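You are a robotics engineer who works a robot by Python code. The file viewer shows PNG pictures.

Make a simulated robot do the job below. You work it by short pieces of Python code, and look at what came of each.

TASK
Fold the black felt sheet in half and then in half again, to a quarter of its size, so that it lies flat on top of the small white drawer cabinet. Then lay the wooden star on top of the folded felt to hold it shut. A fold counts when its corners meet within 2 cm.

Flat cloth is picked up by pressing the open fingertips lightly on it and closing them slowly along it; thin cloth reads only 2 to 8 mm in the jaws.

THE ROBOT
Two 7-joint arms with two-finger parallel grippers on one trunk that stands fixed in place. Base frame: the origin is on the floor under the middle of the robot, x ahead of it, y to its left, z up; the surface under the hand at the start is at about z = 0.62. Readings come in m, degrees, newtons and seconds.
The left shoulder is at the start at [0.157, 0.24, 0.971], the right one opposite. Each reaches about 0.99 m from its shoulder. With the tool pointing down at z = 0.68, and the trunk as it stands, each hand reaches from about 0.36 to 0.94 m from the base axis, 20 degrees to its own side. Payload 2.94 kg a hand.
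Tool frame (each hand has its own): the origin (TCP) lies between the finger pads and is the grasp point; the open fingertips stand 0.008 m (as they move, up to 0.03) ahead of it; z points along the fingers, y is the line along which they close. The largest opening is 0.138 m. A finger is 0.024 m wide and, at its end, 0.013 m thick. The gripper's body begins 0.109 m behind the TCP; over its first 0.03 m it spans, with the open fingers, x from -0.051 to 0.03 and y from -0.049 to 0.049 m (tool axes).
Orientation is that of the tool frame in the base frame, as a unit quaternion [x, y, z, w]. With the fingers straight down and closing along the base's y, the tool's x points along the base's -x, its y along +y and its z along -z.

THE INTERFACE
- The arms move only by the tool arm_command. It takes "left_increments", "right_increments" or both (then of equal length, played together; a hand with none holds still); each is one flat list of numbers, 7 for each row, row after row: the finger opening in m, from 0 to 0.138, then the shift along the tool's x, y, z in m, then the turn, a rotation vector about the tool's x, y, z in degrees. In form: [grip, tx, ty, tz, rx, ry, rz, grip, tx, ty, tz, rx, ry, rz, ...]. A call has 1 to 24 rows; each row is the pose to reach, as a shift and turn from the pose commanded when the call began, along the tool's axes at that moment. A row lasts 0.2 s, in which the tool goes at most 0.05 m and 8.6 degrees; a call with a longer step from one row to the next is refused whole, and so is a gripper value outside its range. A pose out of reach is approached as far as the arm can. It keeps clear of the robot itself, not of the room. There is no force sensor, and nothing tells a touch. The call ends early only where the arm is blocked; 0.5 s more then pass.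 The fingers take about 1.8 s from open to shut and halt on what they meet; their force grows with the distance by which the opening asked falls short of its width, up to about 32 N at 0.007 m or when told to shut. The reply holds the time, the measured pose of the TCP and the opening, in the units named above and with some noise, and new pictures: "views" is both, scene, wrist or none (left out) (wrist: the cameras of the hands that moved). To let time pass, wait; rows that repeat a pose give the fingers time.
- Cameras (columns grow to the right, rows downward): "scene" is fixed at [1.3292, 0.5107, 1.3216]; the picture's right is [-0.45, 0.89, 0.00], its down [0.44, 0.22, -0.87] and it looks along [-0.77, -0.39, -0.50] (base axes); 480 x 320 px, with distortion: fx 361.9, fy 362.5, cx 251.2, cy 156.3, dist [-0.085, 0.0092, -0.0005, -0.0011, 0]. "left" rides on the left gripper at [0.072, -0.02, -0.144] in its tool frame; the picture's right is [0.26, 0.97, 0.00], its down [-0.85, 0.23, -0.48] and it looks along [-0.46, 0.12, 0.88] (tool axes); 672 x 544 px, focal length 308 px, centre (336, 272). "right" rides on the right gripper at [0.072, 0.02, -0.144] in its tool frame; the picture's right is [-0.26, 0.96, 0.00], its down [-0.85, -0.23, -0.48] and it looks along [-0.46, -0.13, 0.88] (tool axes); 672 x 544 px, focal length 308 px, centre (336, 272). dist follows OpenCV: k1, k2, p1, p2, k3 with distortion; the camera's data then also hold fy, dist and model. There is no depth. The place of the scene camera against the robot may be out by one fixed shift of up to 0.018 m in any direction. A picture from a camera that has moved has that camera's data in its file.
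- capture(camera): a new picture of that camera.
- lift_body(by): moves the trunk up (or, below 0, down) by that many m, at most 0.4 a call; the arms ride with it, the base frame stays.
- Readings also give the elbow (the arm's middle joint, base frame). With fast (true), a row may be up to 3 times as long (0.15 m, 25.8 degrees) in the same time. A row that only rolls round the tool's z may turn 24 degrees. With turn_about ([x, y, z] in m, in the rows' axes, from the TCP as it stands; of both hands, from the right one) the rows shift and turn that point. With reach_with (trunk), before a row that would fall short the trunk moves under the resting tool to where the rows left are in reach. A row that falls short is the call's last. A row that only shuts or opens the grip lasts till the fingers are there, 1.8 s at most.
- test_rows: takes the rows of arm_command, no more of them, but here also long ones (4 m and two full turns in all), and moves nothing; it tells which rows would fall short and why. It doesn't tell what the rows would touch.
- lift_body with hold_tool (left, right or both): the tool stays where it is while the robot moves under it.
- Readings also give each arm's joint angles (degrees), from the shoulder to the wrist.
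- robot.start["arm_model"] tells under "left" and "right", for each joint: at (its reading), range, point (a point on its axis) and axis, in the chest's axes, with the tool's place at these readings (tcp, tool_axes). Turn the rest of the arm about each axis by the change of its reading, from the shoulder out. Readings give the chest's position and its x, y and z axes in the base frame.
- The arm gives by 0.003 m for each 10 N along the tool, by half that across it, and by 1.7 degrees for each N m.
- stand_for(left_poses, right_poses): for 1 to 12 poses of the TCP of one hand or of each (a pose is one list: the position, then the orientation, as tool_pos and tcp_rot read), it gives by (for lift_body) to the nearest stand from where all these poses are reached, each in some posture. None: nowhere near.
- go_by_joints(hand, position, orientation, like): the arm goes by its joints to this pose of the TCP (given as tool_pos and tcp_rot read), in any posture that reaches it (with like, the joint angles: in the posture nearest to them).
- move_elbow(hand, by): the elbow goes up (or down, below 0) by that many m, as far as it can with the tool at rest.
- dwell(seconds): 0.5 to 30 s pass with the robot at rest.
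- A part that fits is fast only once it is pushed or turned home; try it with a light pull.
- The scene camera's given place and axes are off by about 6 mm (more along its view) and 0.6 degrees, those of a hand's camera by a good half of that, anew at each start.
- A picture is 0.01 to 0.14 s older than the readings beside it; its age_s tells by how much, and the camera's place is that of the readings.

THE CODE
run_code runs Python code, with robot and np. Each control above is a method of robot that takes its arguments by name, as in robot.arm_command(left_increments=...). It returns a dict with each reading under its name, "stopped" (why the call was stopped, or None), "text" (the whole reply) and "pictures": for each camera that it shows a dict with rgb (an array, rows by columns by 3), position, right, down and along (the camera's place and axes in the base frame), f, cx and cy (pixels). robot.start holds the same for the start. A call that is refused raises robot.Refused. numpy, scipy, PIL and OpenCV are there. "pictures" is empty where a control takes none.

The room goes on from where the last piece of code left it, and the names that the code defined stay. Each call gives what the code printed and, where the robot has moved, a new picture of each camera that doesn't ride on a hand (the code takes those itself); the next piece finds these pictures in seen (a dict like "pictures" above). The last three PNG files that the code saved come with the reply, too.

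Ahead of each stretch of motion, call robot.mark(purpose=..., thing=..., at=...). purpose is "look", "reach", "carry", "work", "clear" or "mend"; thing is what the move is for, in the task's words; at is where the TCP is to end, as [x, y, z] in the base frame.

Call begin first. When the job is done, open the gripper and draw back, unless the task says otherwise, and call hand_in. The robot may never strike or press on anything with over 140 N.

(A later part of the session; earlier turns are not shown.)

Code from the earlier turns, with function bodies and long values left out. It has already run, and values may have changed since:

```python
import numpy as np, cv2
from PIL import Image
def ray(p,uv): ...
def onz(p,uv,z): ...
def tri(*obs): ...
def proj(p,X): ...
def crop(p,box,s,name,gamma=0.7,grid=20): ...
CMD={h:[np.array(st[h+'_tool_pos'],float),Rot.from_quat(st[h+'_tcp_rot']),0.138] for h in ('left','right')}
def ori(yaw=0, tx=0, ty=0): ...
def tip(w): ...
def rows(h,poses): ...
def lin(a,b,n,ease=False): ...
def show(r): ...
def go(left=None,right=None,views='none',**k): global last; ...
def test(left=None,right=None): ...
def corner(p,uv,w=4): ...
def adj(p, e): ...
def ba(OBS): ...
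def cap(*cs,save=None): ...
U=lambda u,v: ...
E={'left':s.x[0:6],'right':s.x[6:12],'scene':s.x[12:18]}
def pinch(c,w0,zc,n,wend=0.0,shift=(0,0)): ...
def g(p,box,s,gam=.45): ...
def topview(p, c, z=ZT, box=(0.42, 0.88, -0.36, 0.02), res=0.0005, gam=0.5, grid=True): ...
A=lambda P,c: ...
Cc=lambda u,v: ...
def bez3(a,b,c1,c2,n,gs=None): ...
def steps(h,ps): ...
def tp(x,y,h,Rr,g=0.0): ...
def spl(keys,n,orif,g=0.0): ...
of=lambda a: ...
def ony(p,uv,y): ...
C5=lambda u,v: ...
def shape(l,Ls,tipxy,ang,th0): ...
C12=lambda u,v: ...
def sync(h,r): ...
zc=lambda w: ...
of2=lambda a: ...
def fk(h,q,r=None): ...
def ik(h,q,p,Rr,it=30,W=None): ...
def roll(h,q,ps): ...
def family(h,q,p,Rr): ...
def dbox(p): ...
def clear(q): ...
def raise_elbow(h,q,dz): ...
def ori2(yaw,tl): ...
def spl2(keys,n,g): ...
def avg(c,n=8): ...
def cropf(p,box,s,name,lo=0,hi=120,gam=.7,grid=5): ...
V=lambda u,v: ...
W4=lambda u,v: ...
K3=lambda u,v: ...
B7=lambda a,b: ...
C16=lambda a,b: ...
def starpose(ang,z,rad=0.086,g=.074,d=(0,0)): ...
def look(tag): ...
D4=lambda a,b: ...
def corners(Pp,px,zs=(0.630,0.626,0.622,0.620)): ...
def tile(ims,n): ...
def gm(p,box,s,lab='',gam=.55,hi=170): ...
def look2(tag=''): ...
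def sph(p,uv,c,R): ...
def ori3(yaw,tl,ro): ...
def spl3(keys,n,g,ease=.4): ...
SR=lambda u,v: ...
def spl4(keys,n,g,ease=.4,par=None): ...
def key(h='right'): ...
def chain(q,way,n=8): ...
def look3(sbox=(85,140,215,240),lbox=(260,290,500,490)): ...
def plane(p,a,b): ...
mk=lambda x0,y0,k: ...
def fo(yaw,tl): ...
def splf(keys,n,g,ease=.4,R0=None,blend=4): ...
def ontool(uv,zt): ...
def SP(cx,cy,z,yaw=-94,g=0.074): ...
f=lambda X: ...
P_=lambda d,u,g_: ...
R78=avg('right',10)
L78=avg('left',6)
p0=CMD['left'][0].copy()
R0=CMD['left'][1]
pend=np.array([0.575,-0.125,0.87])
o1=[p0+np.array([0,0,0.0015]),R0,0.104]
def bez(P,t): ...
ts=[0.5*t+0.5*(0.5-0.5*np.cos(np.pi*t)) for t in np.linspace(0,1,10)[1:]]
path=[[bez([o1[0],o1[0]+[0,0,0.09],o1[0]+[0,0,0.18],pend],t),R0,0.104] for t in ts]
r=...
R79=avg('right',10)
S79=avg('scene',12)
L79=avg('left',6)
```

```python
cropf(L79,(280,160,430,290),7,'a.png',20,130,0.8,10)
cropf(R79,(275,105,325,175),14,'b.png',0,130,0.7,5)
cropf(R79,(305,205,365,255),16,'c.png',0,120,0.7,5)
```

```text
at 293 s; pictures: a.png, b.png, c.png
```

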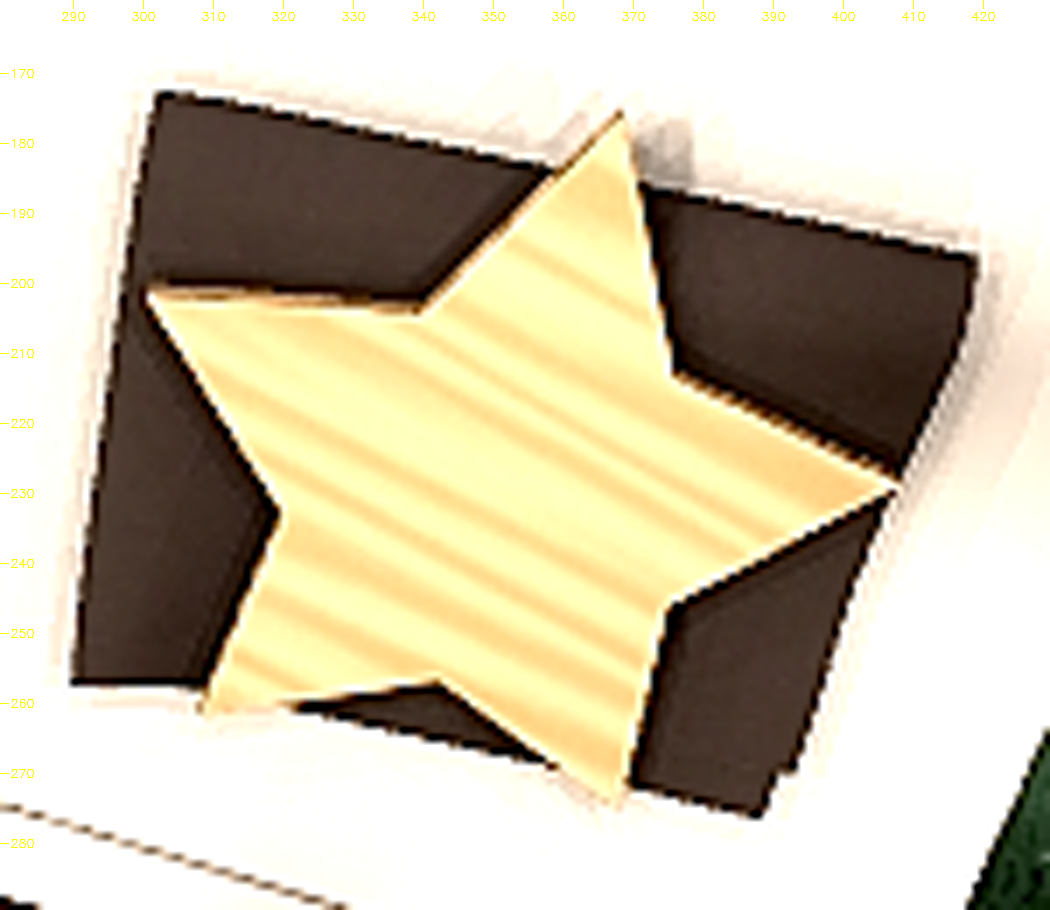

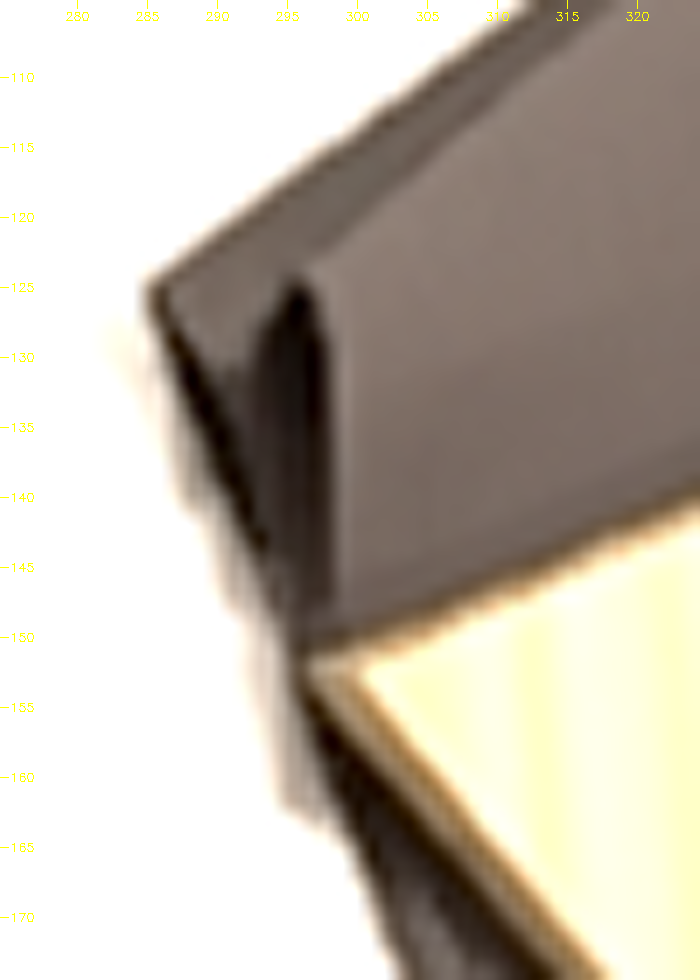

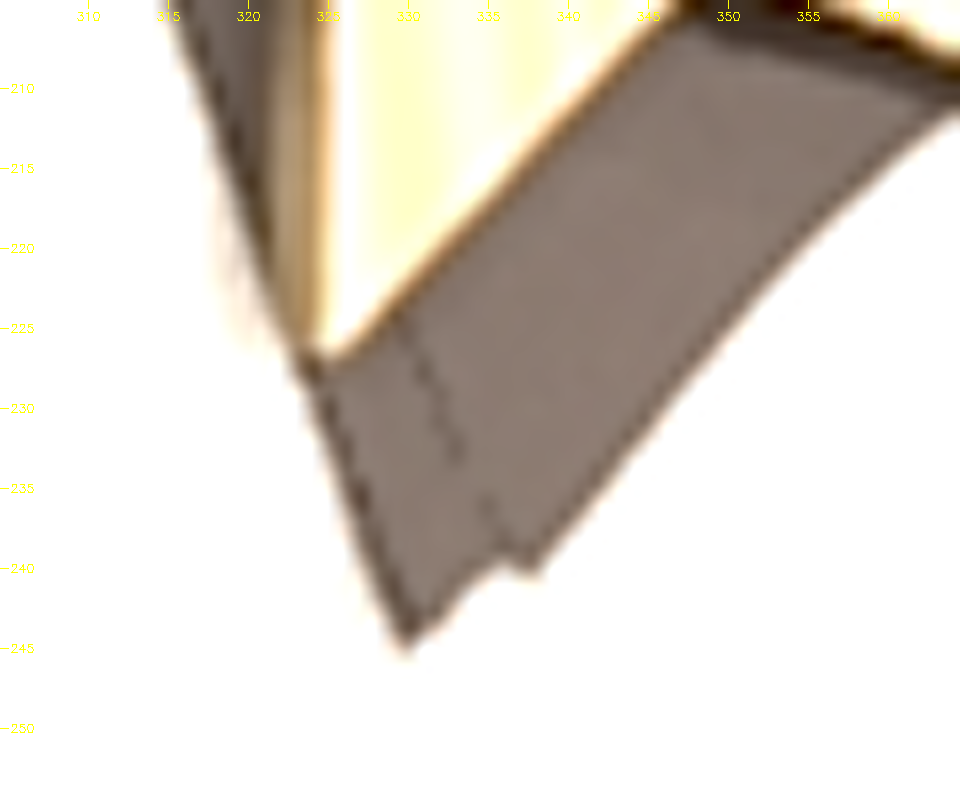

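```python
La=adj(L79,E['left']);Ra=adj(R79,E['right']);Sa=adj(S79,E['scene'])
pts={'inner corner':((388.5,276.3),(330,245)),
'top-outer corner':((393.2,269.8),(337.8,240.5)),
'crease end top':((289.7,257.3),(296.5,124)),
'vertex':((302,172.5),(350.3,80.3)),
'far fold end':((419.3,196.3),(382,197)),
'star a':((300,201.3),(346,93)),
'star b':((368.2,175.7),(383.5,140.5)),
'star c':((408.3,229.3),(370.5,208.5)),
'star d':((368,275),(325.3,227)),
'star e':((308.3,261.5),(299,152))}
X={}
for k,(l,r_) in pts.items():
    X[k],e=tri((La,l),(Ra,r_));print(k,np.round(X[k],4),'h',round(X[k][2]-0.6185,4),e)
print('corner gap',np.linalg.norm(X['inner corner']-X['top-outer corner']))
print('bottom crease end',[np.round(onz(Ra,(285,125.3),z),4) for z in (0.622,0.626,0.63)])
Image.fromarray(np.hstack([cv2.resize(robot.start['pictures']['scene']['rgb'],None,fx=1.7,fy=1.7,interpolation=cv2.INTER_CUBIC),cv2.resize(S79['rgb'].astype(np.uint8),None,fx=1.7,fy=1.7,interpolation=cv2.INTER_CUBIC)])).save('a.png')
```

```text
inner corner [ 0.6915 -0.2367  0.6218] h 0.0033 [0.0015, 0.0015]
top-outer corner [ 0.6926 -0.2235  0.6241] h 0.0056 [0.0014, 0.0014]
crease end top [ 0.5475 -0.2489  0.6359] h 0.0174 [0.0004, 0.0004]
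vertex [ 0.5313 -0.1378  0.6262] h 0.0077 [0.0004, 0.0004]
far fold end [ 0.6809 -0.1157  0.6281] h 0.0096 [0.0021, 0.0021]
star a [ 0.5392 -0.1687  0.6395] h 0.021 [0.0003, 0.0003]
star b [ 0.6062 -0.1116  0.6416] h 0.0231 [0.0004, 0.0004]
star c [ 0.6812 -0.1573  0.6351] h 0.0166 [0.0015, 0.0015]
star d [ 0.6613 -0.2422  0.628 ] h 0.0095 [0.0006, 0.0006]
star e [ 0.5732 -0.2497  0.6293] h 0.0108 [0.001, 0.001]
corner gap 0.013423025782924128
bottom crease end [array([ 0.5467, -0.2502,  0.622 ]), array([ 0.5459, -0.254 ,  0.626 ]), array([ 0.5452, -0.2577,  0.63  ])]
at 293 s; pictures: a.png
```

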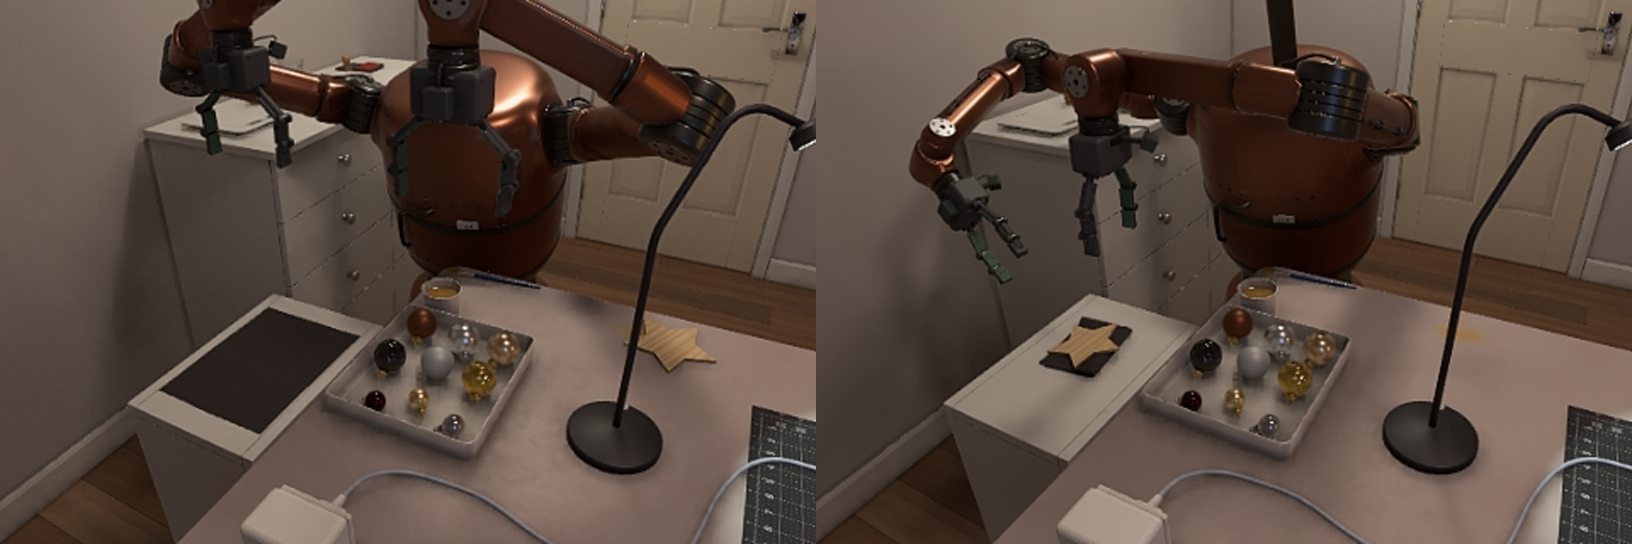

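```python
r=robot.dwell(seconds=3)
R80=avg('right',10);S80=avg('scene',10)
cropf(R80,(260,50,420,270),4.5,'a.png',0,200,0.7,20)
g0=R79['rgb'].mean(2).astype(np.float32);g1=R80['rgb'].mean(2).astype(np.float32)
for nm,(x0,y0,x1,y1) in {'corner':(315,228,350,252),'star tip':(365,128,392,155),'crease end':(278,112,310,150),'cabinet corner':(305,345,345,378)}.items():
    a=g0[y0:y1,x0:x1];b=g1[y0:y1,x0:x1]
    W=np.eye(2,3,dtype=np.float32)
    try:
        _,W=cv2.findTransformECC(a,b,W,cv2.MOTION_TRANSLATION,(3,100,1e-6),None,1);print(nm,np.round(W[:,2],2))
    except Exception as e: print(nm,'n/a')
f=lambda im:cv2.resize((np.clip(im[170:230,350:430].astype(float)/200,0,1)**0.7*255).astype(np.uint8),None,fx=7,fy=7,interpolation=cv2.INTER_CUBIC)
Image.fromarray(np.hstack([f(robot.start['pictures']['scene']['rgb']),f(S80['rgb'])])).save('b.png')
```

```text
corner [-0.45 -0.09]
star tip [ 0.3  -0.39]
crease end [-0.53 -0.02]
cabinet corner [-0.39 -0.  ]
at 296 s; pictures: scene, a.png, b.png
```

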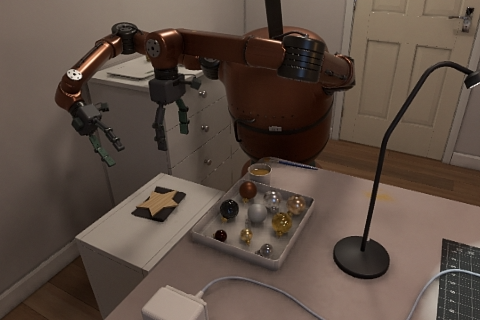

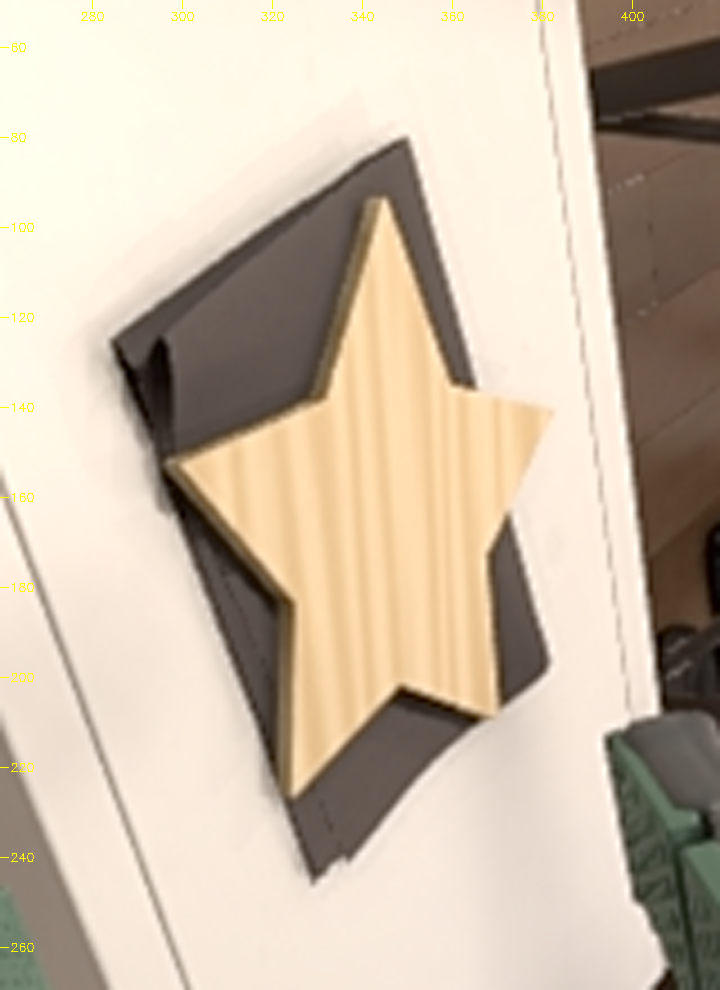

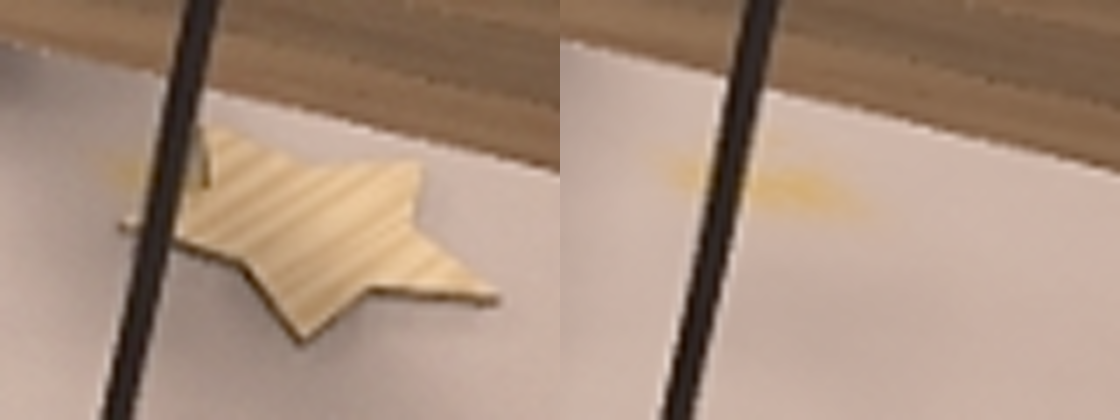

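Request:
hand_in()

```text
Handed in.
```

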